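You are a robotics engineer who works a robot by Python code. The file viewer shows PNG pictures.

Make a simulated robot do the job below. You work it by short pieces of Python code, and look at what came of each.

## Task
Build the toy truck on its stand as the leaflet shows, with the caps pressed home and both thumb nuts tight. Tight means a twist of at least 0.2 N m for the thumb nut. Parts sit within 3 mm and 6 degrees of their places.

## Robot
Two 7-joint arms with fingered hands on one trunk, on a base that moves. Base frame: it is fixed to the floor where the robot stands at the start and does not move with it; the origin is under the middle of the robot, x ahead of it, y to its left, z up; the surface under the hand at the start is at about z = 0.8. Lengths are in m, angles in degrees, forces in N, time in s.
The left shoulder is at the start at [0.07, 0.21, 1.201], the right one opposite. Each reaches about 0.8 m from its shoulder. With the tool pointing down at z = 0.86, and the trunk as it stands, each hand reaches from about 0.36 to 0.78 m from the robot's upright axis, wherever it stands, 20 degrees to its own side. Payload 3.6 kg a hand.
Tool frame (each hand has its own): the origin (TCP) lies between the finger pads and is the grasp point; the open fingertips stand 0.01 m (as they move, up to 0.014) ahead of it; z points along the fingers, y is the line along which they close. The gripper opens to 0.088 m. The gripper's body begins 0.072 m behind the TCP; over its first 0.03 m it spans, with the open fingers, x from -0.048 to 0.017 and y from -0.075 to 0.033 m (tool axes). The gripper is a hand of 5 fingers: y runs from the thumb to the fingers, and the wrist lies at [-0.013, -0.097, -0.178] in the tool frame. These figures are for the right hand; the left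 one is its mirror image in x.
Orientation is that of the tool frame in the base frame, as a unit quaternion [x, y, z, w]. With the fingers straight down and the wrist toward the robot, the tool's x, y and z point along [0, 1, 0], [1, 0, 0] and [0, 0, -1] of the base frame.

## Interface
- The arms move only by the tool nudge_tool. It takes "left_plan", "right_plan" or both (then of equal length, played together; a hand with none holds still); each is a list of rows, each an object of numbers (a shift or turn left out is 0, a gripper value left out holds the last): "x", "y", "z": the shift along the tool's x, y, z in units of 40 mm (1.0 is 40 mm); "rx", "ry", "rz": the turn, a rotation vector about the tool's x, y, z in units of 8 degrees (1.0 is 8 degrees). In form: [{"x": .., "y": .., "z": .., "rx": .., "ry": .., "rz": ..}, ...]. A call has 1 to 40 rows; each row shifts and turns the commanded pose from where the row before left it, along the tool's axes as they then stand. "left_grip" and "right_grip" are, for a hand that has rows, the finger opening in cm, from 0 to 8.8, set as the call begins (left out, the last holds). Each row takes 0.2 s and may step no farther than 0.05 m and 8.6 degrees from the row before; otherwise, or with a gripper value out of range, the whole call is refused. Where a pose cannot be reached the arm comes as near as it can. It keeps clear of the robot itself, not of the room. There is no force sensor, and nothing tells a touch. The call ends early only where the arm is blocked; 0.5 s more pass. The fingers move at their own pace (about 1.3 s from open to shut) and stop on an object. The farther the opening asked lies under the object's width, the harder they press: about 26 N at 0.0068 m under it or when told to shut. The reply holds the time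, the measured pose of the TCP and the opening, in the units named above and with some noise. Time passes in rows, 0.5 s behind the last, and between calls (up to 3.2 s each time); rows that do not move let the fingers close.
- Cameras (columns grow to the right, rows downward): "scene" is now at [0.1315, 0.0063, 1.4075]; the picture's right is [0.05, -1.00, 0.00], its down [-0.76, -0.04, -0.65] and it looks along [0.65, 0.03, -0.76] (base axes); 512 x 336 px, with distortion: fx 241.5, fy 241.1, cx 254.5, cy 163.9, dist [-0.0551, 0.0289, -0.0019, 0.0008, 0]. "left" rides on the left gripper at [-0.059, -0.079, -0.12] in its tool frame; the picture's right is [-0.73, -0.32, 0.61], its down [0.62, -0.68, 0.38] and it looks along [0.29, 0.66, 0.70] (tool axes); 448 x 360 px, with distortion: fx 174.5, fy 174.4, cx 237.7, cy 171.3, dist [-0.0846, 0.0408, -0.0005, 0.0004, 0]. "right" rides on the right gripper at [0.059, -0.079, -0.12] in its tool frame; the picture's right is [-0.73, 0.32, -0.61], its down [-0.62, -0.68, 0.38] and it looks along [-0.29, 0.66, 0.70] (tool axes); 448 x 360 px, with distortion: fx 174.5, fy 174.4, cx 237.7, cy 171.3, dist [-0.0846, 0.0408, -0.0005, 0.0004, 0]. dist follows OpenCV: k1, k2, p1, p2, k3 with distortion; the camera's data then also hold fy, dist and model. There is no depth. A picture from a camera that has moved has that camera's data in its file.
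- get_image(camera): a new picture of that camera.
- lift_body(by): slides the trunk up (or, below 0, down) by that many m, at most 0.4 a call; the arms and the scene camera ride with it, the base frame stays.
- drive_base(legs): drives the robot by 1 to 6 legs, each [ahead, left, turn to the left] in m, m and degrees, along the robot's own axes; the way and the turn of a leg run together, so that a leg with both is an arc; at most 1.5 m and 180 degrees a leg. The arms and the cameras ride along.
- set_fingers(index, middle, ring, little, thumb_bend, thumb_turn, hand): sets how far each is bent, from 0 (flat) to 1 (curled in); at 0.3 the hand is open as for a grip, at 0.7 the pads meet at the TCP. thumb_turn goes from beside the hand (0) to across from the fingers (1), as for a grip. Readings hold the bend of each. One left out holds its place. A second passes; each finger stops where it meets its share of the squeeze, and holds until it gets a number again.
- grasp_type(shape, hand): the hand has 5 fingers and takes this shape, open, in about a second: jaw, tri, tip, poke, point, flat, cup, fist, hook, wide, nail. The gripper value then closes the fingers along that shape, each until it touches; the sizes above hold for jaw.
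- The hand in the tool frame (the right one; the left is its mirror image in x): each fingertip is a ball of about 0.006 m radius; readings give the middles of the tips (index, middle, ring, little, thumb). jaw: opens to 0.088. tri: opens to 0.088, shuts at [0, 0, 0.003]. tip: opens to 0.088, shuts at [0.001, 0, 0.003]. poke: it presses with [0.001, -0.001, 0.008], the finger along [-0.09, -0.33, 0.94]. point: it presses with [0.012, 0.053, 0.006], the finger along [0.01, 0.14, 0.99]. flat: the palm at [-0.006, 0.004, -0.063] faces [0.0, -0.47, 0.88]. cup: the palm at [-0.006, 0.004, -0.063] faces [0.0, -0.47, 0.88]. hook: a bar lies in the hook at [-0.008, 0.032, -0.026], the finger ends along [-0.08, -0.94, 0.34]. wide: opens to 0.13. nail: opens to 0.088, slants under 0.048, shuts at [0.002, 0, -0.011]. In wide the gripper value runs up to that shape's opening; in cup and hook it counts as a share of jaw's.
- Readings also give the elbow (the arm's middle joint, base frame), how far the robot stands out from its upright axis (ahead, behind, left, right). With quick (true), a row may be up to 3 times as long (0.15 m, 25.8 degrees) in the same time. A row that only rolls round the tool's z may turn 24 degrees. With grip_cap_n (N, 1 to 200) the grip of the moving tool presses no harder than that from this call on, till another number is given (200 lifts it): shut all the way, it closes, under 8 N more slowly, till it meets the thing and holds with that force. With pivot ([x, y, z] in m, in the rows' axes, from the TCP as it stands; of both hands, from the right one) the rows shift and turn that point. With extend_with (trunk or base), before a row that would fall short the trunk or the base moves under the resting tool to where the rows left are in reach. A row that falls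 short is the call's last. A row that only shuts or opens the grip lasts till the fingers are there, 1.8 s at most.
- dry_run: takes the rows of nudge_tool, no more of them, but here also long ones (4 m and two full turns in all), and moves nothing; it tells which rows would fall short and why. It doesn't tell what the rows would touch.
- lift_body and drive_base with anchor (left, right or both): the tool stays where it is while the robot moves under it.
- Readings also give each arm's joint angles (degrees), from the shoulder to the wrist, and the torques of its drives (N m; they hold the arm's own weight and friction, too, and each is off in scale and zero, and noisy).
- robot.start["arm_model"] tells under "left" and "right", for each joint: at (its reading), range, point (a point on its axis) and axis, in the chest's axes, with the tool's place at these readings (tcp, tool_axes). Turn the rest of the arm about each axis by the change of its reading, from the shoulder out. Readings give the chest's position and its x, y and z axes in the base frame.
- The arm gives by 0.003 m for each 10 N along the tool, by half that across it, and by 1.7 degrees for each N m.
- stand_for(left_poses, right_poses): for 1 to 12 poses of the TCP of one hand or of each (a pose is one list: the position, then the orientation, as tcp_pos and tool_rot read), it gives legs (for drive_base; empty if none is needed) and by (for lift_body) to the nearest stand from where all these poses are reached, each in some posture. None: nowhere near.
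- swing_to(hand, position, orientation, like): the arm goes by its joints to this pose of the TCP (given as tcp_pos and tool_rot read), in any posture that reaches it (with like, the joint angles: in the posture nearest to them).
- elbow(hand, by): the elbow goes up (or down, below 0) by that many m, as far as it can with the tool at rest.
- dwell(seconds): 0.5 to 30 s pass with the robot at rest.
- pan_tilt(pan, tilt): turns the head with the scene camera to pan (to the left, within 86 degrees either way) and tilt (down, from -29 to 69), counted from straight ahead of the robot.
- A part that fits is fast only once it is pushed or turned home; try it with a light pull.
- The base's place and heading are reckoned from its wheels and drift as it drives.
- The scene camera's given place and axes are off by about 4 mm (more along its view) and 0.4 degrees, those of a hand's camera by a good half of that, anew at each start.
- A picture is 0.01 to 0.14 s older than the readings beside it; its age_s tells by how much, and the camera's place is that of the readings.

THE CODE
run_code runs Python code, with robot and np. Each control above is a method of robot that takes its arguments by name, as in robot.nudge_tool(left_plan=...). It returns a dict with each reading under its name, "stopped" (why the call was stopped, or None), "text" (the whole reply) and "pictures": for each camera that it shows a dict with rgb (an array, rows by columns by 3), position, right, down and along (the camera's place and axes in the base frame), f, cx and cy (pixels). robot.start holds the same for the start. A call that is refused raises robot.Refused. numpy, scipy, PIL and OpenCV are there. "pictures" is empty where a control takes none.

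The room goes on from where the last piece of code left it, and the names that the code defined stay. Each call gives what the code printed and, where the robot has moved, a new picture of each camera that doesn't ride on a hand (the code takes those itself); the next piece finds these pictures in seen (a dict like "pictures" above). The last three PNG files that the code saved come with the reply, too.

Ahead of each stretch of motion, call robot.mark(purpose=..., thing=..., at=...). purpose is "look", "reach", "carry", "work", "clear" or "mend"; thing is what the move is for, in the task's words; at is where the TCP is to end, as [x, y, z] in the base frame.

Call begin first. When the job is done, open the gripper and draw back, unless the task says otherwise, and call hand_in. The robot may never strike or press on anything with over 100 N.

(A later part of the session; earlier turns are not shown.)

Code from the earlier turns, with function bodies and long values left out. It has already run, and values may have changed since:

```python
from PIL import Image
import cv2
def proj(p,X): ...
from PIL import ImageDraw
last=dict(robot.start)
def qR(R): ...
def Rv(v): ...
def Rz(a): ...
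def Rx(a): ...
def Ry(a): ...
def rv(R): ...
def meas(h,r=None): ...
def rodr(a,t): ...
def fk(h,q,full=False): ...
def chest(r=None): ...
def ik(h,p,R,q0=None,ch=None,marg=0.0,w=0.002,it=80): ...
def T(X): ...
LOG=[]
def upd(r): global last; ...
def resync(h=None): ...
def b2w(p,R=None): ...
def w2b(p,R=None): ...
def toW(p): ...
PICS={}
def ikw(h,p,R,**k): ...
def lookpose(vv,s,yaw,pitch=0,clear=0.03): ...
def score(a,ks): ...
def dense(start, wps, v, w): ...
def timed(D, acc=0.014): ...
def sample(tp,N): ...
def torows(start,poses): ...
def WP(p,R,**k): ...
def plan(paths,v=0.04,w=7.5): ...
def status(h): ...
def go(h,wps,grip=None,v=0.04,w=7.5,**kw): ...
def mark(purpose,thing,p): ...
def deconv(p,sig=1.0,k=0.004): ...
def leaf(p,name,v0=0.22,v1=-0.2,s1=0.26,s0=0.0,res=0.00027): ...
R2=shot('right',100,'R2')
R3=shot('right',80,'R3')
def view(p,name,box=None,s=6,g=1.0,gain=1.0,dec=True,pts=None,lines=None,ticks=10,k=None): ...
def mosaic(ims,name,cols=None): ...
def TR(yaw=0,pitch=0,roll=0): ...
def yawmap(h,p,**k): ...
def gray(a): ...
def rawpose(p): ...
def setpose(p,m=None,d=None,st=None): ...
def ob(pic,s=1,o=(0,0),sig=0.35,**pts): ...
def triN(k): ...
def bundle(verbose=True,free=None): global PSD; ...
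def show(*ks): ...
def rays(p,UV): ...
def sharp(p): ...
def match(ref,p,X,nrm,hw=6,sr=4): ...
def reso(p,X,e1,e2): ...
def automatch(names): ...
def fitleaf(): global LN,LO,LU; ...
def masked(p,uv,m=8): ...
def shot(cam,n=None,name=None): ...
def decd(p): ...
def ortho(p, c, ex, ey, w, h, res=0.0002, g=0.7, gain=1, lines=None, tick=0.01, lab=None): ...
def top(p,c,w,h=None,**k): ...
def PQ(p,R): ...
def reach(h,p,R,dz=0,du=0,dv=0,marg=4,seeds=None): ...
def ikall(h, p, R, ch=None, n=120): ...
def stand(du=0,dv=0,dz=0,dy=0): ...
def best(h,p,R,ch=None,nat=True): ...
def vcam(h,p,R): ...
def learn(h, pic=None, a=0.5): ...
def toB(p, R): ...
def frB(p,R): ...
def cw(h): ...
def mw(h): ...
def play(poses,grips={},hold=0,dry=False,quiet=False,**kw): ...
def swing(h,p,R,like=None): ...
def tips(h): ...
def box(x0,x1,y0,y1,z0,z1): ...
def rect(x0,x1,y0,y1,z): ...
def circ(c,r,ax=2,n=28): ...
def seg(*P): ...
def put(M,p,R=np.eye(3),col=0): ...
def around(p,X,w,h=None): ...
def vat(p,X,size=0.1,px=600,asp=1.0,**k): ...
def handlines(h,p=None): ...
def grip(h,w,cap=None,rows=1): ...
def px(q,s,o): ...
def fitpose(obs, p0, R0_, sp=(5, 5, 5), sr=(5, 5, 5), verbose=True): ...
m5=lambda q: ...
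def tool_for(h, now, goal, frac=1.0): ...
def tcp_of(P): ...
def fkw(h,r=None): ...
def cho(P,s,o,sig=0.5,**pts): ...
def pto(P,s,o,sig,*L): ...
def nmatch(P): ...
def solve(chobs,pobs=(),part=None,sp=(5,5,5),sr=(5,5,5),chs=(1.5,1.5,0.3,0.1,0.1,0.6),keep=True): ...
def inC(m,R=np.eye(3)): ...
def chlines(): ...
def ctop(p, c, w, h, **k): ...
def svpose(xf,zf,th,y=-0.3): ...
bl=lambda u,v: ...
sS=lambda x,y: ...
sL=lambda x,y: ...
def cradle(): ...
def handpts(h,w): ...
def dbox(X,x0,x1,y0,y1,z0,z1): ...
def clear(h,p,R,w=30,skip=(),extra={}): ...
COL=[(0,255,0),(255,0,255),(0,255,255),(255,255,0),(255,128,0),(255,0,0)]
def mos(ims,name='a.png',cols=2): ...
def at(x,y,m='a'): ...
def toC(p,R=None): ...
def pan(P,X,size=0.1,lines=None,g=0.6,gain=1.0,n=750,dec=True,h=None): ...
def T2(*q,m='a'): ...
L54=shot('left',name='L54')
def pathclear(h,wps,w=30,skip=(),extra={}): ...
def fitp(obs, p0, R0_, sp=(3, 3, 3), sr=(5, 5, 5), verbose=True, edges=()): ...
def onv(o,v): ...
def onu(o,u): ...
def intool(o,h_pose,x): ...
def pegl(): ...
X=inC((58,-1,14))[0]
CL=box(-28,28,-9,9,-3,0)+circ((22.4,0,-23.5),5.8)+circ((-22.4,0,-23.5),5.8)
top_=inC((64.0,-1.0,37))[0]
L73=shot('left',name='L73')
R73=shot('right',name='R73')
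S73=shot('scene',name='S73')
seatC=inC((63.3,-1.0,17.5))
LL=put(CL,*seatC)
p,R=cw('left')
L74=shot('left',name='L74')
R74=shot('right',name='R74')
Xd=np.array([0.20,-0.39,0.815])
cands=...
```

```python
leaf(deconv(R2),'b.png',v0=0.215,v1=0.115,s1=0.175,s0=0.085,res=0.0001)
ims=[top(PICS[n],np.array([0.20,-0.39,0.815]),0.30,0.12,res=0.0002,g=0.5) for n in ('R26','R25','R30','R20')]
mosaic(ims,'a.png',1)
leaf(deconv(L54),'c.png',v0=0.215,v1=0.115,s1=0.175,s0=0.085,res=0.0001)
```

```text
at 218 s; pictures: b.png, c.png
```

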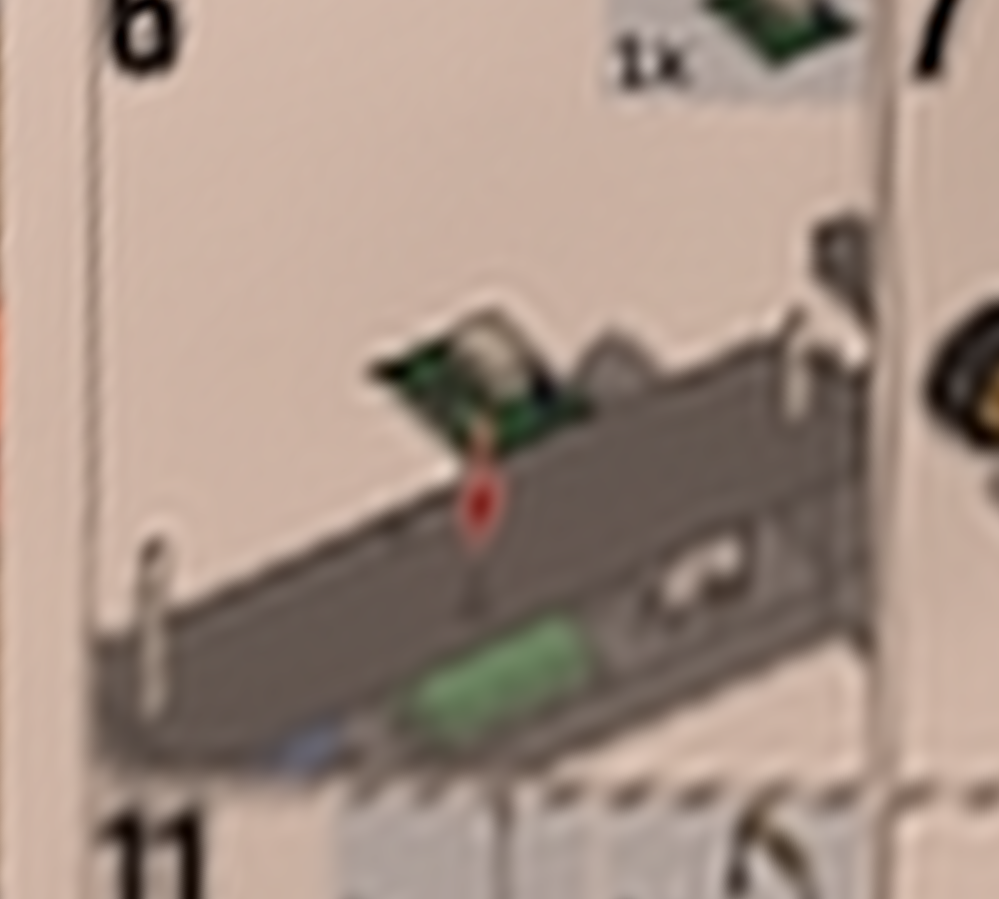

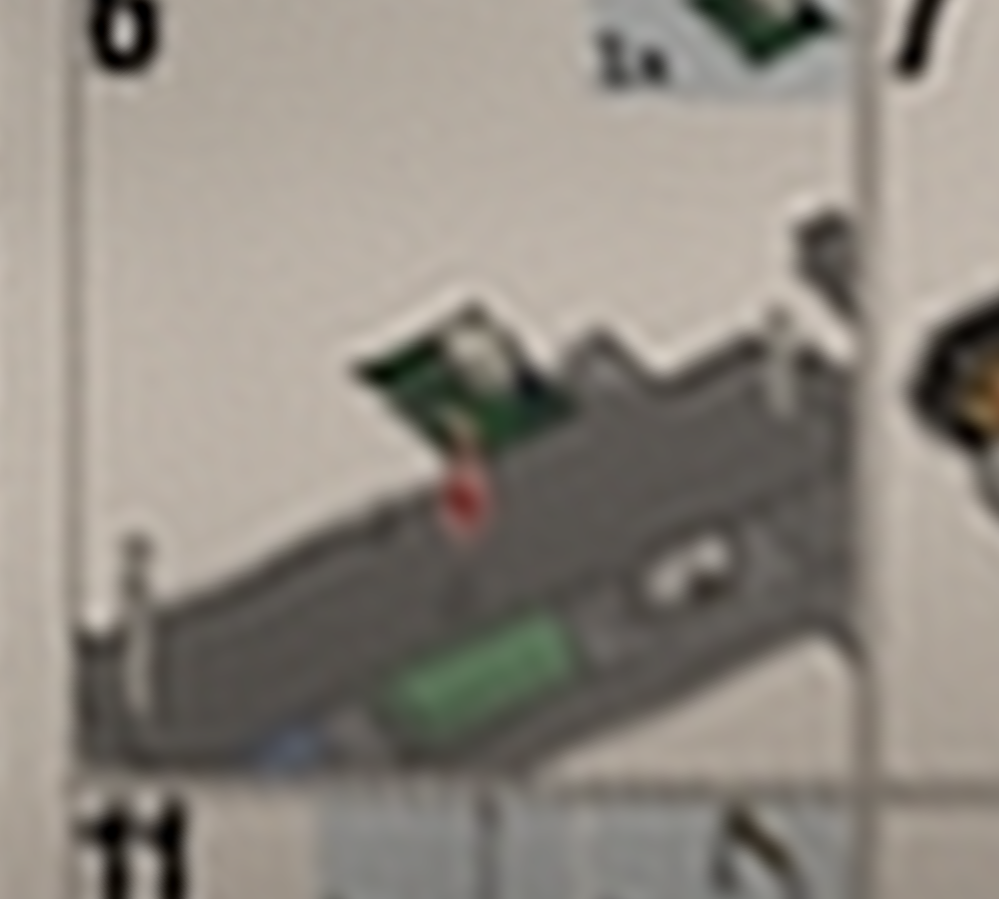

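```python
def otop(P,c,w,h,res=0.0002,lines=None,g=0.6,gain=1.0,ex=(0,-1,0),ey=(-1,0,0),dec=True):
    c=np.asarray(c,float); ex=np.array(ex,float); ey=np.array(ey,float); n=int(w/res); m=int(h/res)
    xs,ys=np.meshgrid((np.arange(n)-n/2)*res,(np.arange(m)-m/2)*res)
    W=c+xs[...,None]*ex+ys[...,None]*ey
    uv=proj(P,W.reshape(-1,3)).reshape(m,n,2).astype(np.float32)
    a=np.asarray((decd(P) if dec else P)['rgb'],np.float32)
    b=255*np.clip(cv2.remap(a,uv[...,0],uv[...,1],cv2.INTER_CUBIC)*gain/255,0,1)**g
    im=Image.fromarray(b.astype(np.uint8)); dr=ImageDraw.Draw(im); nn=np.cross(ex,ey)
    for L,cc in (lines or []):
        Y=np.array(L)-P['position']; t=((c-P['position'])@nn)/(Y@nn); Q=Y*t[:,None]+P['position']-c
        dr.line([tuple(x) for x in np.c_[Q@ex/res+n/2,Q@ey/res+m/2]],fill=COL[cc%6])
    dr.text((3,m-12),P.get('name',''),fill=(255,255,0))
    im.back=lambda x,y:(P,proj(P,c+(x-n/2)*res*ex+(y-m/2)*res*ey).ravel())
    return im
mos([otop(PICS[n],[0.20,-0.39,0.815],0.29,0.085,g=0.5) for n in ('R26','R25','R30','R20','S43')],'a.png',1)
```

```text
at 218 s; pictures: none, as the robot has not moved
```

```python
mos([otop(PICS[n],[0.20,-0.39,0.815],0.29,0.09,res=0.00025,g=0.5) for n in ('R26','R30','R20','S43')],'a.png',1)
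```

```text
at 218 s; pictures: a.png
```

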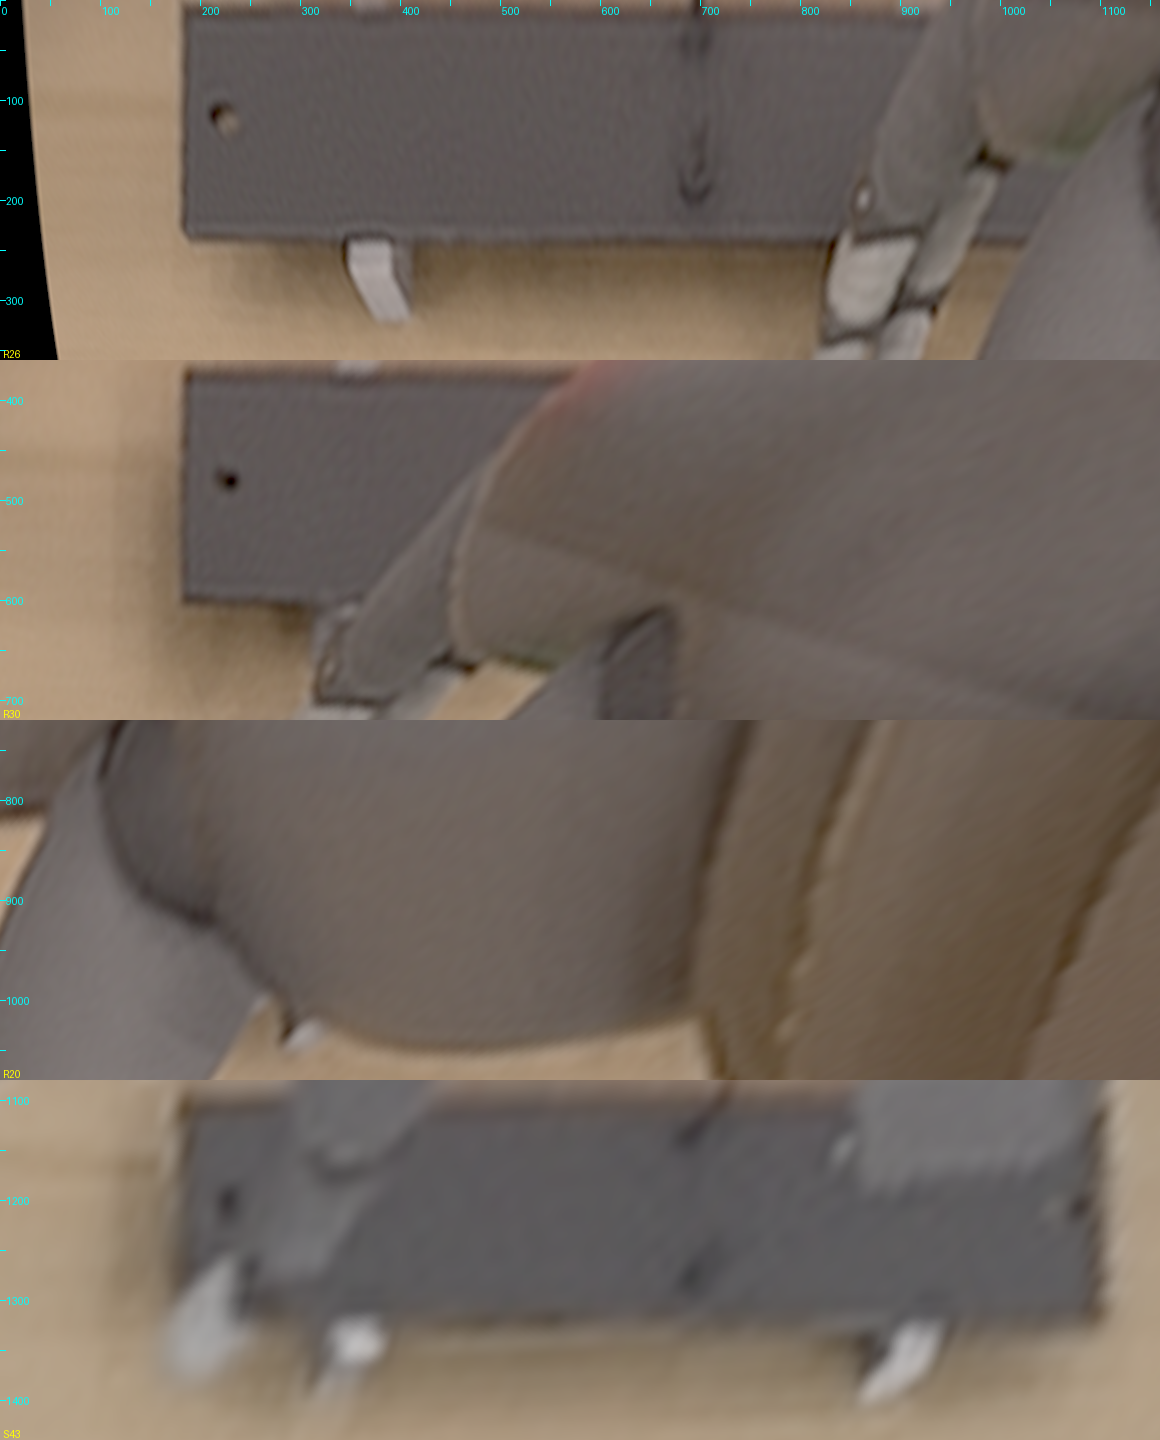

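```python
dk=np.array([0.214,-0.406,0.816])
print(TR(0,0,20)[:,2],TR(-90,0,20)[:,2])
for y0 in (0,180):
  for roll in (-30,-15,0,15,30):
    print(y0,roll,'pick',best('right',dk,TR(y0,0,roll))[:2],'place',best('right',np.array([0.008,-0.005,0.96]),TR(y0-90,0,roll))[0],best('right',np.array([0.008,-0.005,0.89]),TR(y0-90,0,roll))[:2])
```

```text
[ 0.      0.342  -0.9397] [ 0.342   0.     -0.9397]
0 -30 pick (38, [73, 38, -108, 67, 31, -43, 47]) place -7 (-6, [106, -28, -147, 72, 140, -87, 136])
0 -15 pick (43, [72, 42, -103, 63, 52, -33, 33]) place 0 (0, [108, -22, -137, 86, 123, -81, 158])
0 0 pick (35, [75, 41, -109, 55, 96, -23, 3]) place 1 (-3, [116, -26, -139, 97, 118, -69, 174])
0 15 pick (19, [46, 21, -1, 39, 48, -61, -32]) place 3 (2, [109, -21, -132, 105, 96, -78, -161])
0 30 pick (-99, None) place 0 (-2, [107, -24, -134, 109, 84, -83, -141])
180 -30 pick (-99, None) place 9 (16, [94, 28, -129, 128, 13, -32, 34])
180 -15 pick (-99, None) place 18 (23, [94, 28, -124, 121, 56, -24, 4])
180 0 pick (-99, None) place 28 (33, [87, 29, -113, 111, 96, -34, -29])
180 15 pick (-99, None) place 34 (36, [85, 25, -111, 99, 120, -45, -43])
180 30 pick (-99, None) place 22 (24, [84, 20, -113, 86, 137, -57, -50])
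at 218 s; pictures: none, as the robot has not moved
```

```python
def mg(h,p,R,ch=None):
    b=best(h,np.array(p,float),R,ch); return b[0]
for (du,dv,dz,dy) in [(0,0,0,-15),(0,0,0,-30),(-0.06,0,0,-15),(-0.06,0.06,0,-25),(0,0.06,0,-20),(-0.05,0,0,0),(0,0,0.08,0),(0,0,0.08,-15),(-0.08,-0.1,0,-10),(0.05,-0.2,-0.05,15),(0.05,-0.12,-0.08,20)]:
    ch=stand(du,dv,dz,dy)
    print((du,dv,dz,dy),[(roll,mg('right',dk,TR(0,0,roll),ch),mg('right',(0.008,-0.005,0.96),TR(-90,0,roll),ch),mg('right',(0.008,-0.005,0.89),TR(-90,0,roll),ch)) for roll in (-10,0,12)],'180:',mg('right',dk,TR(180),ch),mg('right',(0.008,-0.005,0.89),TR(90),ch),'obsL',mg('left',(0.03,0.16,0.955),TR(-78),ch))
```

```text
(0, 0, 0, -15) [(-10, 8, -9, -9), (0, -99, -6, -7), (12, -99, -7, -6)] 180: -99 35 obsL 0
(0, 0, 0, -30) [(-10, -99, -20, -20), (0, -99, -16, -17), (12, -99, -14, -15)] 180: -99 18 obsL -4
(-0.06, 0, 0, -15) [(-10, -99, -13, -13), (0, -99, -9, -10), (12, -99, -6, -7)] 180: -99 28 obsL 12
(-0.06, 0.06, 0, -25) [(-10, -99, -14, -14), (0, -99, -10, -10), (12, -99, -5, -7)] 180: -99 21 obsL 6
(0, 0.06, 0, -20) [(-10, -99, -5, -6), (0, -99, -2, -4), (12, -99, -4, -7)] 180: -99 35 obsL -4
(-0.05, 0, 0, 0) [(-10, 16, -1, 0), (0, 0, 2, 1), (12, -99, -4, -2)] 180: -99 39 obsL 19
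(0, 0, 0.08, 0) [(-10, 21, 1, 1), (0, 9, -4, -6), (12, -99, 2, 1)] 180: -99 42 obsL 15
(0, 0, 0.08, -15) [(-10, -99, -9, -10), (0, -99, -7, -7), (12, -99, -6, -7)] 180: -99 33 obsL 7
(-0.08, -0.1, 0, -10) [(-10, -99, -99, -99), (0, -99, -21, -22), (12, -99, -17, -18)] 180: -99 18 obsL 17
(0.05, -0.2, -0.05, 15) [(-10, 23, -12, -11), (0, 33, -11, -11), (12, 35, -11, -12)] 180: -5 28 obsL 15
(0.05, -0.12, -0.08, 20) [(-10, 28, 1, 0), (0, 32, 0, 2), (12, 37, 2, 2)] 180: -3 10 obsL 14
at 218 s; pictures: none, as the robot has not moved
```

```python
for (du,dv,dz,dy) in [(0,0,0,12),(0,0,0,22),(0,0,0,32),(0,0.05,0,12),(0,0.05,0,25),(-0.04,0.0,0,25),(0,0.12,0,12),(-0.05,0.12,0,12),(-0.03,0.05,0,35)]:
    ch=stand(du,dv,dz,dy)
    print((du,dv,dz,dy),[(roll,mg('right',dk,TR(0,0,roll),ch),mg('right',(0.008,-0.005,0.96),TR(-90,0,roll),ch),mg('right',(0.008,-0.005,0.89),TR(-90,0,roll),ch)) for roll in (-12,0,12)],'pcb',mg('right',(0.032,-0.271,0.815),TR(70),ch),mg('right',(0.008,-0.005,0.9),TR(90),ch),'obsL',mg('left',(0.03,0.16,0.955),TR(-78),ch))
```

```text
(0, 0, 0, 12) [(-12, 49, 7, 5), (0, 49, 2, 0), (12, 40, 9, 8)] pcb 42 22 obsL 17
(0, 0, 0, 22) [(-12, 52, 3, -1), (0, 56, 2, 6), (12, 47, 10, 7)] pcb 27 14 obsL 25
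(0, 0, 0, 32) [(-12, 38, -3, -1), (0, 39, 5, 5), (12, 41, 7, 5)] pcb 15 7 obsL 34
(0, 0.05, 0, 12) [(-12, 46, 6, 3), (0, 37, 0, 1), (12, 24, 9, 7)] pcb 37 20 obsL 18
(0, 0.05, 0, 25) [(-12, 55, -1, -5), (0, 46, 4, 4), (12, 34, 5, 3)] pcb 19 11 obsL 29
(-0.04, 0.0, 0, 25) [(-12, 53, 3, 1), (0, 46, -2, 2), (12, 36, 6, 5)] pcb 31 20 obsL 37
(0, 0.12, 0, 12) [(-12, 27, 3, 2), (0, 7, -5, 0), (12, -99, 5, 3)] pcb 29 22 obsL 22
(-0.05, 0.12, 0, 12) [(-12, -99, 2, 3), (0, -99, 1, -5), (12, -99, 1, 3)] pcb 25 33 obsL 33
(-0.03, 0.05, 0, 35) [(-12, 50, -4, -5), (0, 41, 0, 1), (12, 26, 0, -1)] pcb 15 11 obsL 38
at 218 s; pictures: none, as the robot has not moved
```

```python
for (du,dv,dz,dy) in [(0,0,0,0),(0,0,0,12)]:
  ch=stand(du,dv,dz,dy)
  for pit in (-12,-6,0):
    out=[]
    for roll in (-20,-10,0):
        b=best('right',np.array([0.008,-0.005,0.89]),TR(-90,pit,roll),ch)
        out.append((roll,mg('right',dk,TR(0,pit,roll),ch),mg('right',(0.008,-0.005,0.96),TR(-90,pit,roll),ch),b[0],b[1]))
    print((du,dv,dz,dy),pit,out)
for (du,dv,dz,dy) in [(0,-0.15,0,-10),(0,-0.22,0,-10),(0,-0.22,0,-25),(-0.05,-0.3,0,-10),(-0.08,-0.35,0,0),(0,-0.1,0,-25)]:
    ch=stand(du,dv,dz,dy)
    print((du,dv,dz,dy),[(roll,mg('left',dk,TR(0,0,roll),ch),mg('left',(0.008,-0.005,0.96),TR(-90,0,roll),ch),mg('left',(0.008,-0.005,0.89),TR(-90,0,roll),ch)) for roll in (-20,-10,0)])
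```

```text
(0, 0, 0, 0) -12 [(-20, 33, 7, 8, [109, -14, -136, 89, 126, -73, 148]), (-10, 27, 11, 9, [112, -14, -135, 97, 118, -67, 162]), (0, 18, 6, 0, [121, -22, -141, 104, 119, -53, 172])]
(0, 0, 0, 0) -6 [(-20, 40, 3, 3, [109, -20, -139, 86, 128, -77, 149]), (-10, 35, 6, 6, [109, -16, -134, 94, 116, -75, 164]), (0, 28, 3, -2, [119, -24, -140, 100, 119, -61, 174])]
(0, 0, 0, 0) 0 [(-20, 44, -2, -1, [108, -23, -139, 82, 128, -82, 150]), (-10, 41, 1, 2, [109, -21, -136, 90, 119, -78, 164]), (0, 35, 1, -3, [116, -26, -139, 97, 118, -69, 174])]
(0, 0, 0, 12) -12 [(-20, 37, 9, 10, [109, 1, -137, 101, 120, -71, 158]), (-10, 42, 8, 4, [117, -6, -143, 108, 120, -58, 168]), (0, 38, 2, 2, [102, 9, -126, 114, 93, -79, -170])]
(0, 0, 0, 12) -6 [(-20, 41, 6, 7, [109, -4, -139, 98, 124, -74, 158]), (-10, 46, 7, 4, [116, -10, -143, 105, 122, -64, 168]), (0, 44, 3, 1, [105, 2, -130, 111, 99, -79, -171])]
(0, 0, 0, 12) 0 [(-20, 43, 4, 4, [111, -12, -143, 94, 129, -76, 157]), (-10, 51, 7, 3, [114, -14, -143, 101, 124, -69, 169]), (0, 49, 2, 0, [108, -6, -134, 107, 105, -79, -172])]
(0, -0.15, 0, -10) [(-20, 20, 14, 20), (-10, 12, 7, 13), (0, -99, 1, 7)]
(0, -0.22, 0, -10) [(-20, 31, 10, 22), (-10, 27, 10, 16), (0, 20, 4, 10)]
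(0, -0.22, 0, -25) [(-20, 27, 13, 17), (-10, 23, 7, 7), (0, 18, 1, 7)]
(-0.05, -0.3, 0, -10) [(-20, 37, 11, 12), (-10, 30, 12, 12), (0, 25, 11, 13)]
(-0.08, -0.35, 0, 0) [(-20, 39, 5, 12), (-10, 33, 9, 19), (0, 27, 13, 26)]
(0, -0.1, 0, -25) [(-20, 31, 6, 13), (-10, 26, 0, 6), (0, 6, -7, 0)]
at 218 s; pictures: none, as the robot has not moved
```

```python
res=[]
for du in (-0.04,0):
  for dz in (-0.08,0,0.08):
    for dy in (0,12):
      ch=stand(du,0,dz,dy)
      for roll in (-20,-12):
        a=mg('right',dk,TR(0,-3,roll),ch); b=mg('right',(0.008,-0.005,0.96),TR(-90,-3,roll),ch); c_=mg('right',(0.008,-0.005,0.89),TR(-90,-3,roll),ch)
        res.append((min(a,b,c_),du,dz,dy,roll,a,b,c_))
for x in sorted(res,reverse=True): print(x)
print(T2((224,116),(228,480)), T2((224,116),(227,1203)), T2((693,188),(690,1280)))
```

```text
(6, 0, -0.08, 12, -12, 39, 6, 8)
(6, -0.04, 0, 12, -12, 40, 6, 6)
(5, 0, 0.08, 12, -20, 41, 5, 5)
(5, 0, 0, 12, -20, 42, 5, 5)
(5, -0.04, 0.08, 12, -12, 19, 6, 5)
(4, 0, 0, 12, -12, 47, 8, 4)
(4, 0, 0, 0, -12, 39, 4, 4)
(3, 0, 0.08, 0, -12, 18, 4, 3)
(3, 0, -0.08, 12, -20, 36, 3, 5)
(3, -0.04, 0.08, 12, -20, 24, 3, 3)
(3, -0.04, -0.08, 12, -12, 41, 3, 5)
(2, 0, 0.08, 12, -12, 37, 4, 2)
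(2, 0, -0.08, 0, -12, 40, 2, 3)
(2, -0.04, 0, 12, -20, 43, 2, 3)
(2, -0.04, 0, 0, -12, 20, 2, 2)
(1, 0, 0.08, 0, -20, 23, 1, 1)
(0, 0, 0, 0, -20, 43, 0, 1)
(0, -0.04, -0.08, 0, -12, 34, 0, 1)
(-1, -0.04, -0.08, 12, -20, 38, -1, 1)
(-2, 0, -0.08, 0, -20, 36, -2, 1)
(-2, -0.04, 0, 0, -20, 24, -2, -1)
(-5, -0.04, -0.08, 0, -20, 38, -5, -3)
(-99, -0.04, 0.08, 0, -12, -99, 2, 1)
(-99, -0.04, 0.08, 0, -20, -99, -2, -2)
(array([ 0.2144, -0.3018,  0.8157]), [array([-0.2,  0.2]), array([ 0.1, -0.2])]) (array([ 0.2143, -0.3017,  0.8156]), [array([-0.4,  0.2]), array([ 0. , -0.1])]) (array([ 0.1954, -0.4177,  0.8158]), [array([-0.8,  0.4]), array([ 0.2, -0.3])])
at 218 s; pictures: none, as the robot has not moved
```

```python
def rowW(ch,h,yaw,roll,pit=0):
    R=TR(yaw,pit,roll)
    return [mg(h,(0.10,v_,0.89),R,ch) for v_ in (0.305,0.385,0.46,0.54)],[mg(h,(u_,v_,0.90),R,ch) for u_,v_ in ((-0.083,0.15),(0.10,0.15),(-0.083,-0.155),(0.10,-0.155))]
for st in [(0,0,0,0),(-0.04,0,0,12),(-0.10,0,0,12),(-0.10,0,0,0),(-0.10,0.15,0,22),(-0.10,0.15,0,35)]:
    ch=stand(*st)
    print(st,'L',rowW(ch,'left',-90,0),rowW(ch,'left',-90,25))
    print('      R',rowW(ch,'right',90,0),rowW(ch,'right',90,-25))
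```

```text
(0, 0, 0, 0) L ([30, 21, 13, 4], [-5, 31, 29, 37]) ([26, 24, 19, 14], [-14, 16, 16, 36])
      R ([-18, -99, -99, -99], [28, 22, 14, 31]) ([-2, -99, -99, -99], [18, 28, 2, 37])
(-0.04, 0, 0, 12) L ([28, 21, 11, -6], [10, 37, 23, 15]) ([41, 39, 30, 18], [-2, 34, 19, 21])
      R ([1, -99, -99, -99], [26, 35, 13, 32]) ([11, -13, -99, -99], [16, 40, 2, 37])
(-0.1, 0, 0, 12) L ([21, 12, -3, -99], [22, 32, 23, -99]) ([44, 34, 25, 11], [8, 49, 23, 16])
      R ([-99, -99, -99, -99], [37, 27, 25, 24]) ([4, -99, -99, -99], [24, 37, 11, 47])
(-0.1, 0, 0, 0) L ([25, 16, 6, -99], [14, 36, 37, 28]) ([45, 36, 26, 13], [1, 38, 29, 35])
      R ([-99, -99, -99, -99], [28, -99, 35, 18]) ([-99, -99, -99, -99], [30, 19, 19, 44])
(-0.1, 0.15, 0, 22) L ([26, 21, 15, 2], [38, 17, -99, -99]) ([47, 46, 40, 31], [26, 30, -19, -99])
      R ([40, 28, -99, -99], [16, 37, 8, 13]) ([47, 36, 21, -99], [3, 40, 14, 33])
(-0.1, 0.15, 0, 35) L ([-99, -99, -99, -99], [24, -99, -99, -99]) ([32, 39, 35, 25], [29, 10, -38, -99])
      R ([43, 43, 36, -99], [7, 39, 7, 11]) ([40, 44, 41, 24], [-5, 30, 22, 20])
at 218 s; pictures: none, as the robot has not moved
```

```python
for st in [(0,0,0,0),(-0.09,0,0,12),(-0.09,0.04,0,12),(-0.07,0.02,0,12),(-0.09,0.04,0,6)]:
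    ch=stand(*st)
    print(st,[(roll,mg('right',(0.008,-0.005,0.96),TR(-90,-1.5,roll),ch),mg('right',(0.008,-0.005,0.89),TR(-90,-1.5,roll),ch)) for roll in (-12,-6,0,12)])
Rk=TR(0,-1.5,-10); Rp=TR(-90,-1.5,-10)
path=[WP(dk+[0,0,0.05],Rk),WP(dk,Rk),WP(dk+[0,0,0.08],Rk),WP(np.array([0.10,-0.2,0.98]),TR(-45,-1.5,-10)),WP(np.array([0.008,-0.005,0.965]),Rp),WP(np.array([0.008,-0.005,0.89]),Rp)]
r=go('right',path,dry=True,v=0.049,w=8.4)
mos([otop(PICS[n],[0.26,-0.40,0.825],0.25,0.12,res=0.0003,g=0.7) for n in ('R26','S43')],'a.png',1)
```

```text
(0, 0, 0, 0) [(-12, 2, 2), (-6, 3, 2), (0, 2, -3), (12, 2, 3)]
(-0.09, 0, 0, 12) [(-12, 1, 1), (-6, 3, 4), (0, 6, 3), (12, -3, -1)]
(-0.09, 0.04, 0, 12) [(-12, 2, 2), (-6, 4, 4), (0, 5, 3), (12, -4, 0)]
(-0.07, 0.02, 0, 12) [(-12, 3, 4), (-6, 5, 5), (0, 4, 0), (12, -1, 3)]
(-0.09, 0.04, 0, 6) [(-12, 1, 2), (-6, 4, 5), (0, 6, 6), (12, -1, -5)]
25 rows: right hand would fall short: row 22, 23, 24, 25 (row 22: the arm would meet the other arm; short by 0.04 m and 8.0 degrees; the last pose is in reach with the trunk moved by 0.15 m; with extend_with the robot looks for a place from which the rows are in reach)
right fingertips at the last pose, as now bent (base frame): [[0.56, 0.098, 0.883], [0.546, 0.102, 0.886], [0.552, 0.139, 0.939], [0.545, 0.143, 0.946], [0.573, 0.164, 0.887]]
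at 218 s; pictures: scene, a.png
```

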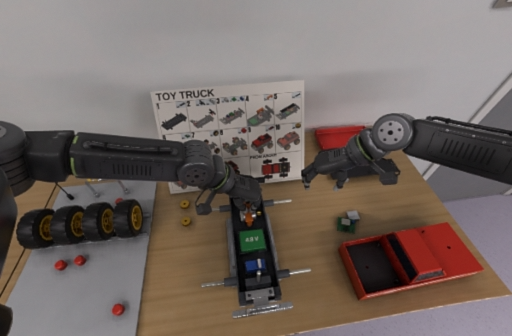

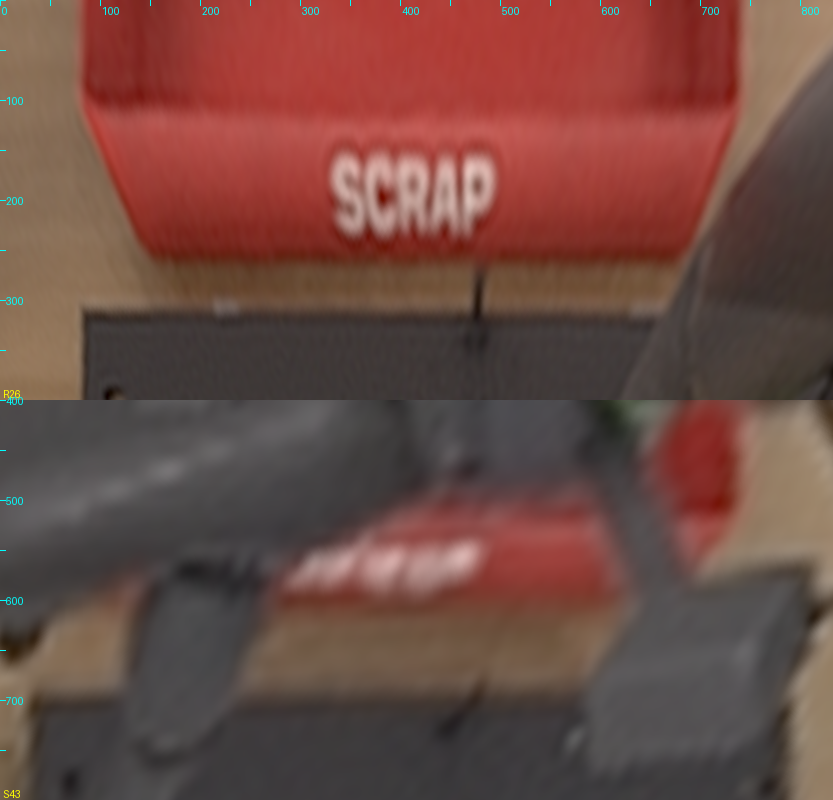

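```python
STUD=[np.array([-104.7+0.8,-1.0,80]),np.array([104.7+0.8,-1.0,53])]
for pos,yaw in [((-0.03,0.21,0.93),-70),((-0.03,0.21,0.93),-55),((-0.02,0.20,0.90),-60),((0.0,0.2,0.9),-75),((-0.04,0.18,0.89),-55),((-0.04,0.18,0.89),-80)]:
    V_=vcam('left',np.array(pos),TR(yaw)); V_['cam']='left'
    o=[]
    for q in (STUD[0],STUD[0]*[1,1,0.25],STUD[1],STUD[1]*[1,1,0.4]):
        X=inC(q)[0]; uv=proj(V_,X).ravel(); o.append((np.round(uv).tolist(),bool(np.any(masked(V_,uv))),round(float(np.linalg.norm(X-V_['position'])),2)))
    print(pos,yaw,mg('left',pos,TR(yaw)),o)
```

```text
(-0.03, 0.21, 0.93) -70 -3 [([262.0, 26.0], False, 0.29), ([283.0, 64.0], False, 0.31), ([178.0, 119.0], False, 0.37), ([190.0, 128.0], False, 0.39)]
(-0.03, 0.21, 0.93) -55 -7 [([309.0, -4.0], True, 0.27), ([323.0, 48.0], False, 0.29), ([200.0, 92.0], False, 0.36), ([212.0, 103.0], False, 0.38)]
(-0.02, 0.2, 0.9) -60 -1 [([291.0, -32.0], True, 0.25), ([310.0, 31.0], False, 0.28), ([181.0, 92.0], False, 0.35), ([195.0, 103.0], False, 0.36)]
(0.0, 0.2, 0.9) -75 7 [([258.0, -7.0], True, 0.28), ([281.0, 42.0], False, 0.3), ([167.0, 114.0], False, 0.34), ([181.0, 124.0], False, 0.35)]
(-0.04, 0.18, 0.89) -55 -5 [([283.0, -29.0], True, 0.23), ([306.0, 38.0], False, 0.25), ([175.0, 91.0], False, 0.34), ([189.0, 103.0], False, 0.35)]
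(-0.04, 0.18, 0.89) -80 1 [([216.0, 29.0], False, 0.26), ([246.0, 69.0], False, 0.28), ([141.0, 141.0], True, 0.35), ([157.0, 149.0], True, 0.36)]
at 218 s; pictures: none, as the robot has not moved
```

```python
for st in [(-0.08,0.02,0,10),(-0.09,0.04,0,8)]:
  ch=stand(*st)
  for roll in (-8,-5):
    print(st,roll,best('right',np.array([0.008,-0.005,0.96]),TR(-90,-1.5,roll),ch)[:2],best('right',np.array([0.008,-0.005,0.89]),TR(-90,-1.5,roll),ch)[:2],mg('left',(-0.03,0.21,0.94),TR(-70),ch))
DK=box(-114.5,114.5,-27.5,27.5,-3.2,0)+circ((-104.7,0,0),3.6)+circ((104.7,0,0),3.6)+sum([circ((-12.4,s*18.3,0),2.5)+seg((-12.4,s*18.3,0),(-12.4,s*18.3,15)) for s in (-1,1)],[])
dk0=(np.array([0.2141,-0.4062,0.8157]),Rz(90))
Rk=TR(0,-1.5,-7)
hv=dk0[0]+[0,0.003,0.035]
pl,Rl=cw('left')
paths={'left':[WP(pl+[0,0.005,0.03],Rl),WP(np.array([0.078,0.119,0.945]),TR(-80))],'right':[WP(np.array([0.19,-0.37,0.92]),TR(12,0,-5)),WP(hv,Rk,v=0.03)]}
mark('reach','deck',dk0[0])
r=play(plan(paths),{'right':7.0})
R75=shot('right',name='R75'); S75=shot('scene',name='S75'); L75=shot('left',name='L75')
automatch(['L75','R75','S75']); bundle(False)
LL=put(DK,*dk0)
mos([otop(R75,dk0[0],0.28,0.1,lines=LL,g=0.5),otop(S75,dk0[0],0.28,0.1,lines=LL,g=0.5)],'a.png',1)
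view(R75,'b.png',s=2.5,dec=False,lines=LL)
print(tcp_of(R75)[0]); tips('right')
```

```text
(-0.08, 0.02, 0, 10) -8 (4, [121, -9, -143, 91, 126, -77, 154]) (4, [109, -9, -143, 86, 118, -76, 158]) 18
(-0.08, 0.02, 0, 10) -5 (5, [122, -9, -142, 93, 123, -76, 157]) (5, [108, -7, -141, 89, 113, -76, 163]) 18
(-0.09, 0.04, 0, 8) -8 (3, [120, -9, -143, 89, 124, -78, 150]) (3, [107, -7, -142, 84, 114, -78, 156]) 18
(-0.09, 0.04, 0, 8) -5 (4, [121, -8, -143, 91, 122, -76, 154]) (5, [108, -7, -142, 87, 112, -76, 160]) 18
left tcp [0.0787 0.1197 0.9438] err mm [ 0.7  0.7 -1.2] deg [ 0.3 -0.2  0. ] w 0.0 q [89.3, 65.5, -106.4, 124.9, 86.5, -39.9, -11.4]
right tcp [ 0.2135 -0.4064  0.85  ] err mm [-0.6 -3.2 -0.7] deg [0.1 0.  0.3] w 0.071 q [82.6, 44.6, -113.3, 65.1, 76.4, -28.7, 20.9]
[ 0.2129 -0.4059  0.8501]
tri 0.071 bend [0.38, 0.38, 0.95, 0.96, 0.38, 0.98] tips [[7.8, 39.5, 3.8], [-6.0, 40.3, 4.0], [-21.4, -4.9, -46.3], [-30.1, -6.8, -52.1], [0.1, -41.7, 2.7]]
at 240 s; pictures: scene, a.png, b.png
```

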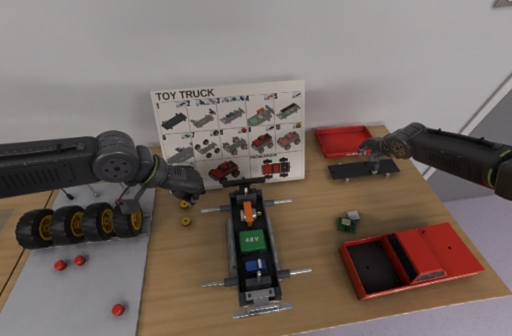

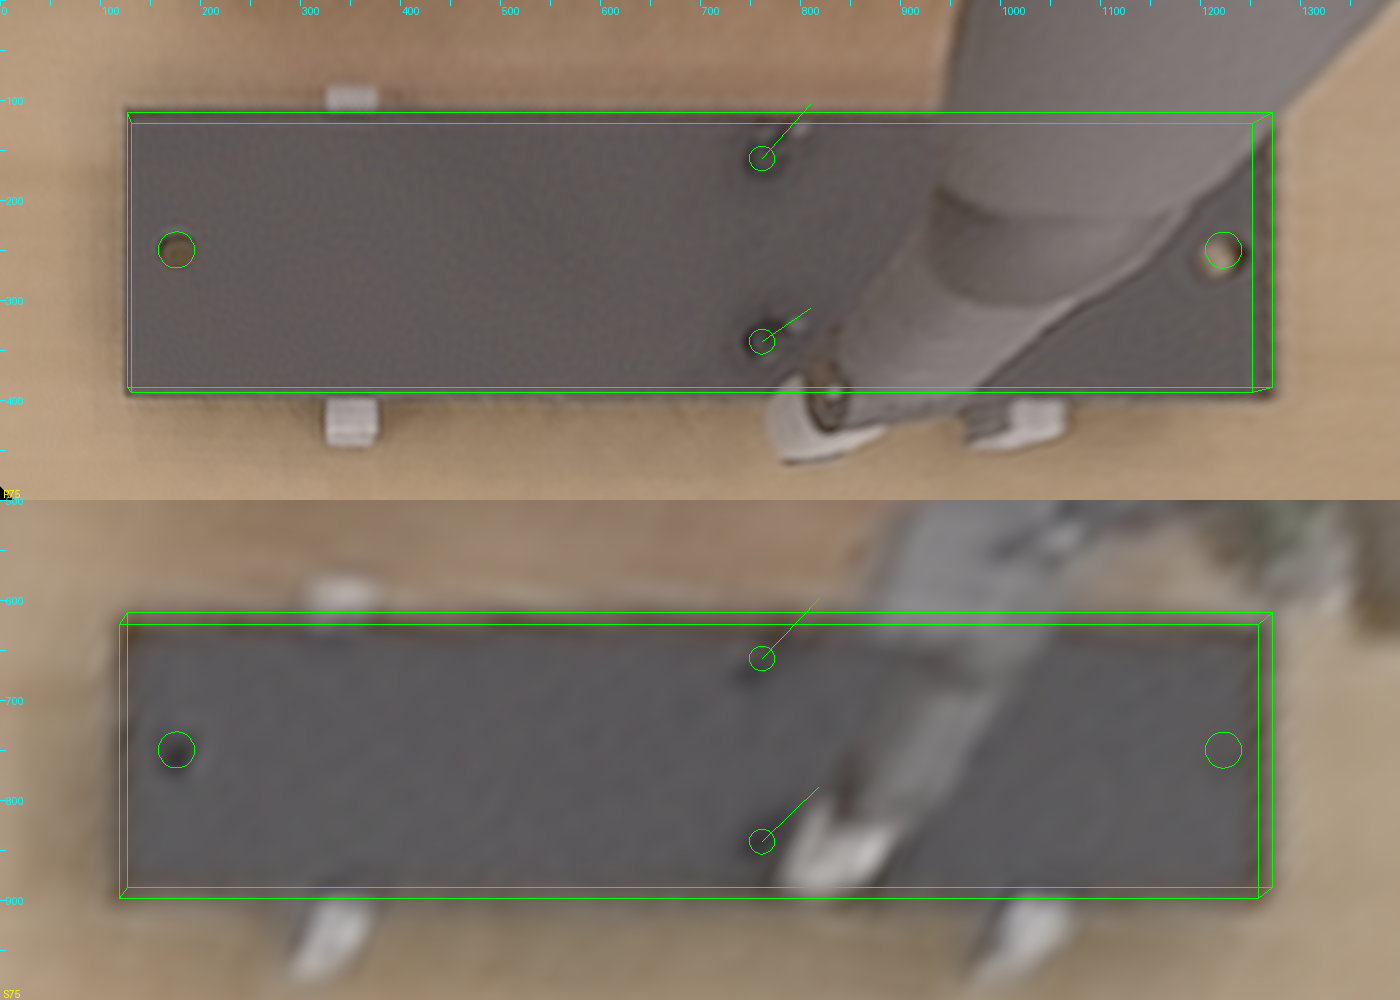

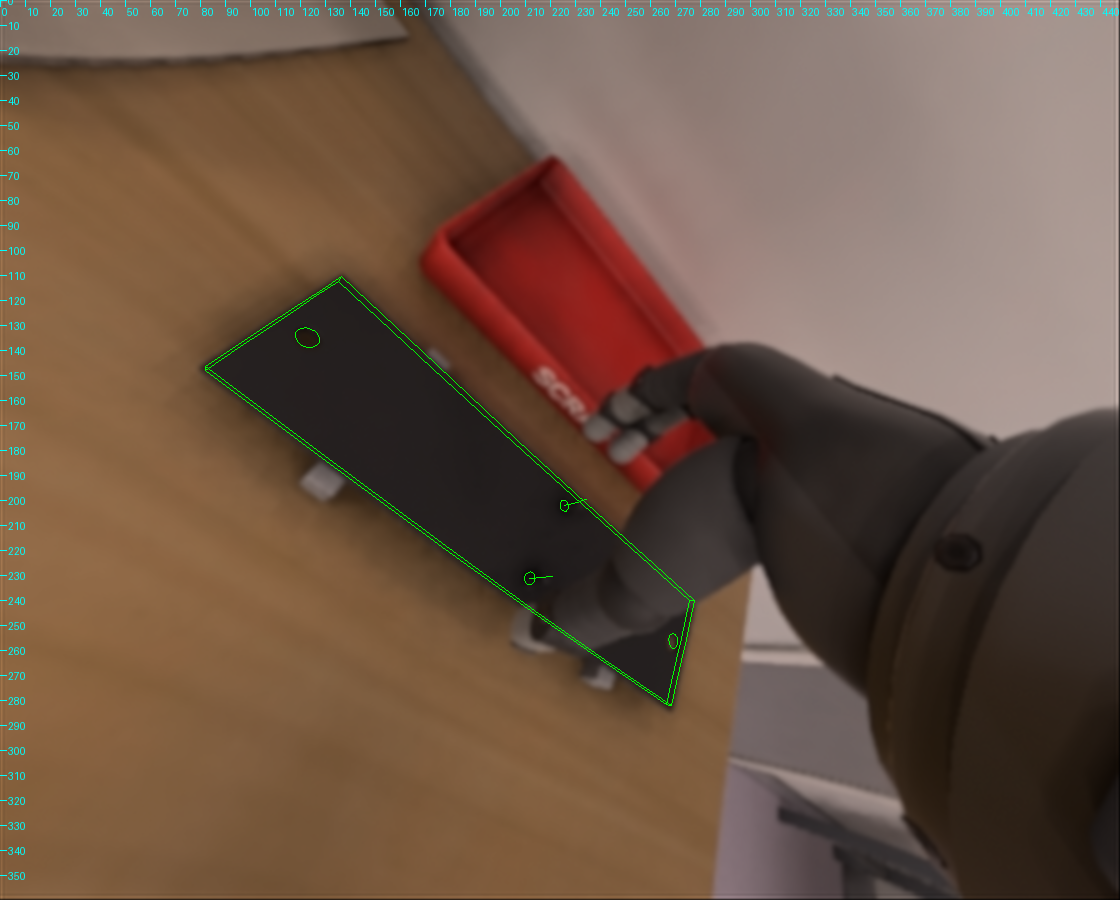

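```python
print([ (l if not isinstance(l,dict) else l.get('t')) for l in LOG[-4:]] if LOG and len(str(LOG[-1]))<300 else type(LOG[-1]))
print(r['text'][:200] if isinstance(r,dict) else type(r))
pk=np.array([0.2143,-0.4045,0.8155])
r=go('right',[WP(pk,Rk)],v=0.012)
R76=shot('right',name='R76'); automatch(['R76']); bundle(False)
p6,R6=tcp_of(R76); print(p6)
for t in last['right_fingertips']: print(np.round(p6+R6@np.array(t),4))
mos([pan(R76,dk0[0],0.11,LL,g=0.55),pan(R76,dk0[0],0.11,g=0.55)])
```

```text
<class 'dict'>
t: 221.5
left_tcp_pos: [0.6701, 0.2318, 0.9438]
left_tool_rot: [0.998, -0.064, 0.002, -0.002]
left_grip_width: 0.0
left_shape: tip
left_bend: [0.73, 0.93, 0.95, 0.96, 0.7, 1.0]
left_fingertips: [[-0.0
right tcp [ 0.214  -0.4077  0.8159] err mm [-0.3 -3.2  0.4] deg [0.1 0.  0.3] w 0.071 q [78.3, 41.9, -112.3, 59.8, 77.6, -25.7, 18.8]
[ 0.2146 -0.4071  0.8164]
[ 0.254  -0.3996  0.8106]
[ 0.2549 -0.4133  0.8121]
[ 0.2112 -0.4228  0.8651]
[ 0.2095 -0.4308  0.8719]
[ 0.1729 -0.4076  0.8149]
at 250 s; pictures: scene, a.png
```

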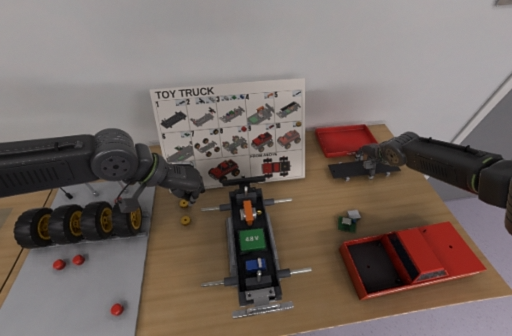

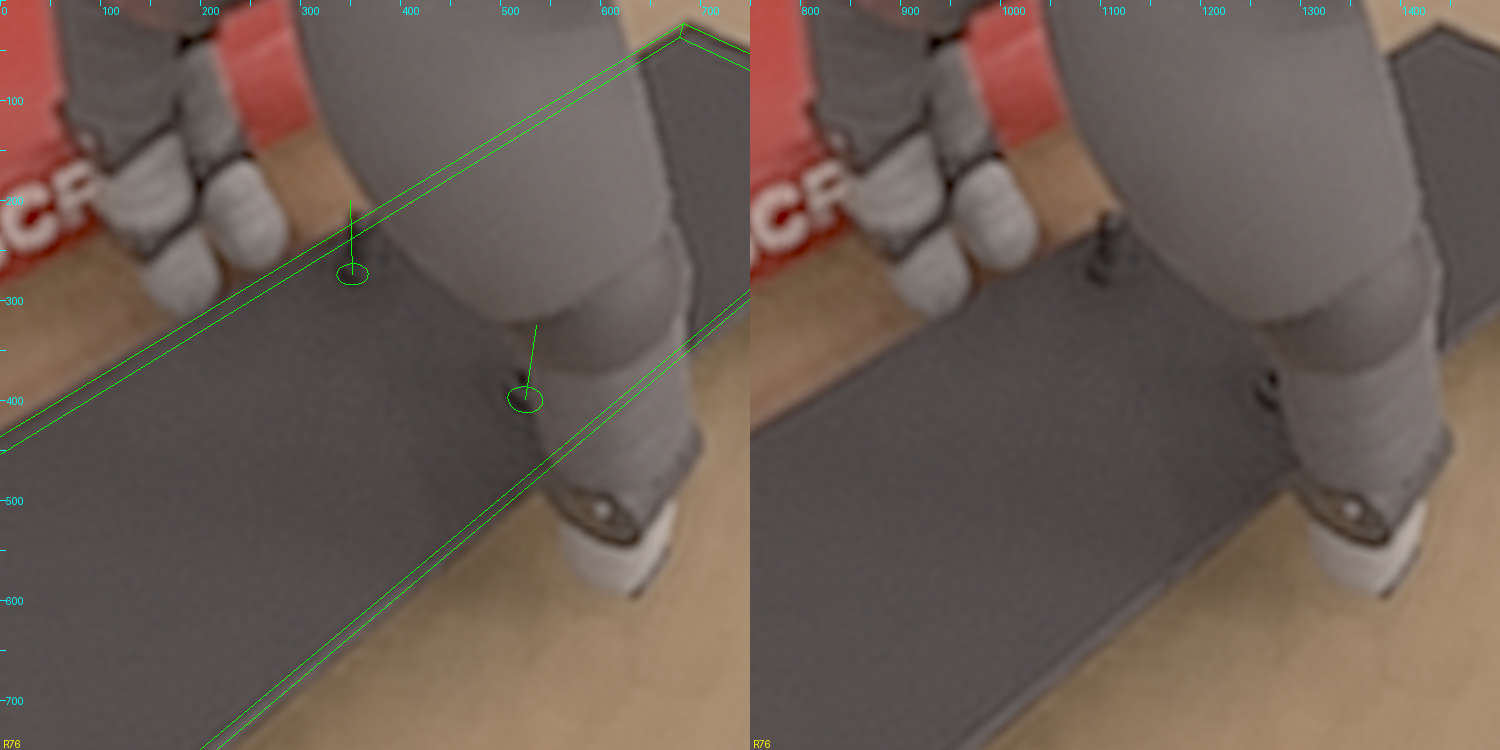

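```python
p,R=cw('right')
r=play(plan({'right':[WP(p+[0,0.0005,-0.002],R)],'left':[WP(*cw('left'))]},v=0.004),{'left':3.0})
r=grip('right',0,14)
R77=shot('right',2,name='R77')
p,R=cw('right')
mark('carry','deck',inC((0,-1,22))[0])
r=go('right',[WP(p+[0,0,0.012],R)],v=0.008)
tips('right')
R78=shot('right',3,name='R78'); print(R78['t'],r['t'])
automatch(['R77','R78']); bundle(False)
p7,R7=tcp_of(R77); p8,R8_=tcp_of(R78)
inh=(R7.T@(dk0[0]-p7),R7.T@dk0[1]); dk1=(p8+R8_@inh[0],R8_@inh[1])
mos([otop(R77,dk0[0],0.28,0.1,lines=put(DK,*dk0),g=0.5),otop(R78,dk1[0],0.28,0.1,lines=put(DK,*dk1),g=0.5)],'a.png',1)
```

```text
right tcp [ 0.2147 -0.4067  0.8117] err mm [ 0.4 -2.7 -1.8] deg [0.1 0.  0.3] w 0.071 q [77.9, 41.6, -112.3, 59.4, 77.6, -25.5, 18.7]
left tcp [0.0788 0.1198 0.9438] err mm [ 0.8  0.8 -1.2] deg [ 0.3 -0.2  0. ] w 0.0191 q [89.1, 65.8, -105.2, 125.1, 87.0, -40.8, -11.5]
right tcp [ 0.2146 -0.4067  0.8116] err mm [ 0.3 -2.7 -1.9] deg [0.1 0.  0.3] w 0.0451 q [77.9, 41.6, -112.3, 59.4, 77.6, -25.5, 18.7]
tri 0.0451 bend [0.48, 0.52, 0.97, 0.98, 0.49, 1.0] tips [[7.3, 30.7, 3.6], [-7.7, 26.0, 1.3], [-20.3, -5.0, -48.9], [-30.4, -6.4, -53.9], [0.5, -28.4, 2.8]]
right tcp [ 0.2149 -0.4072  0.8239] err mm [ 0.6 -3.2 -1.6] deg [0.1 0.  0.3] w 0.0287 q [79.3, 42.8, -112.0, 61.6, 76.7, -26.9, 19.6]
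tri 0.0287 bend [0.58, 0.64, 1.0, 1.0, 0.59, 1.0] tips [[6.8, 20.6, 1.7], [-7.4, 14.3, 0.7], [-20.7, -5.0, -54.6], [-31.6, -5.1, -59.1], [-1.1, -21.9, 2.3]]
255.8 255.8
at 256 s; pictures: scene, a.png
```

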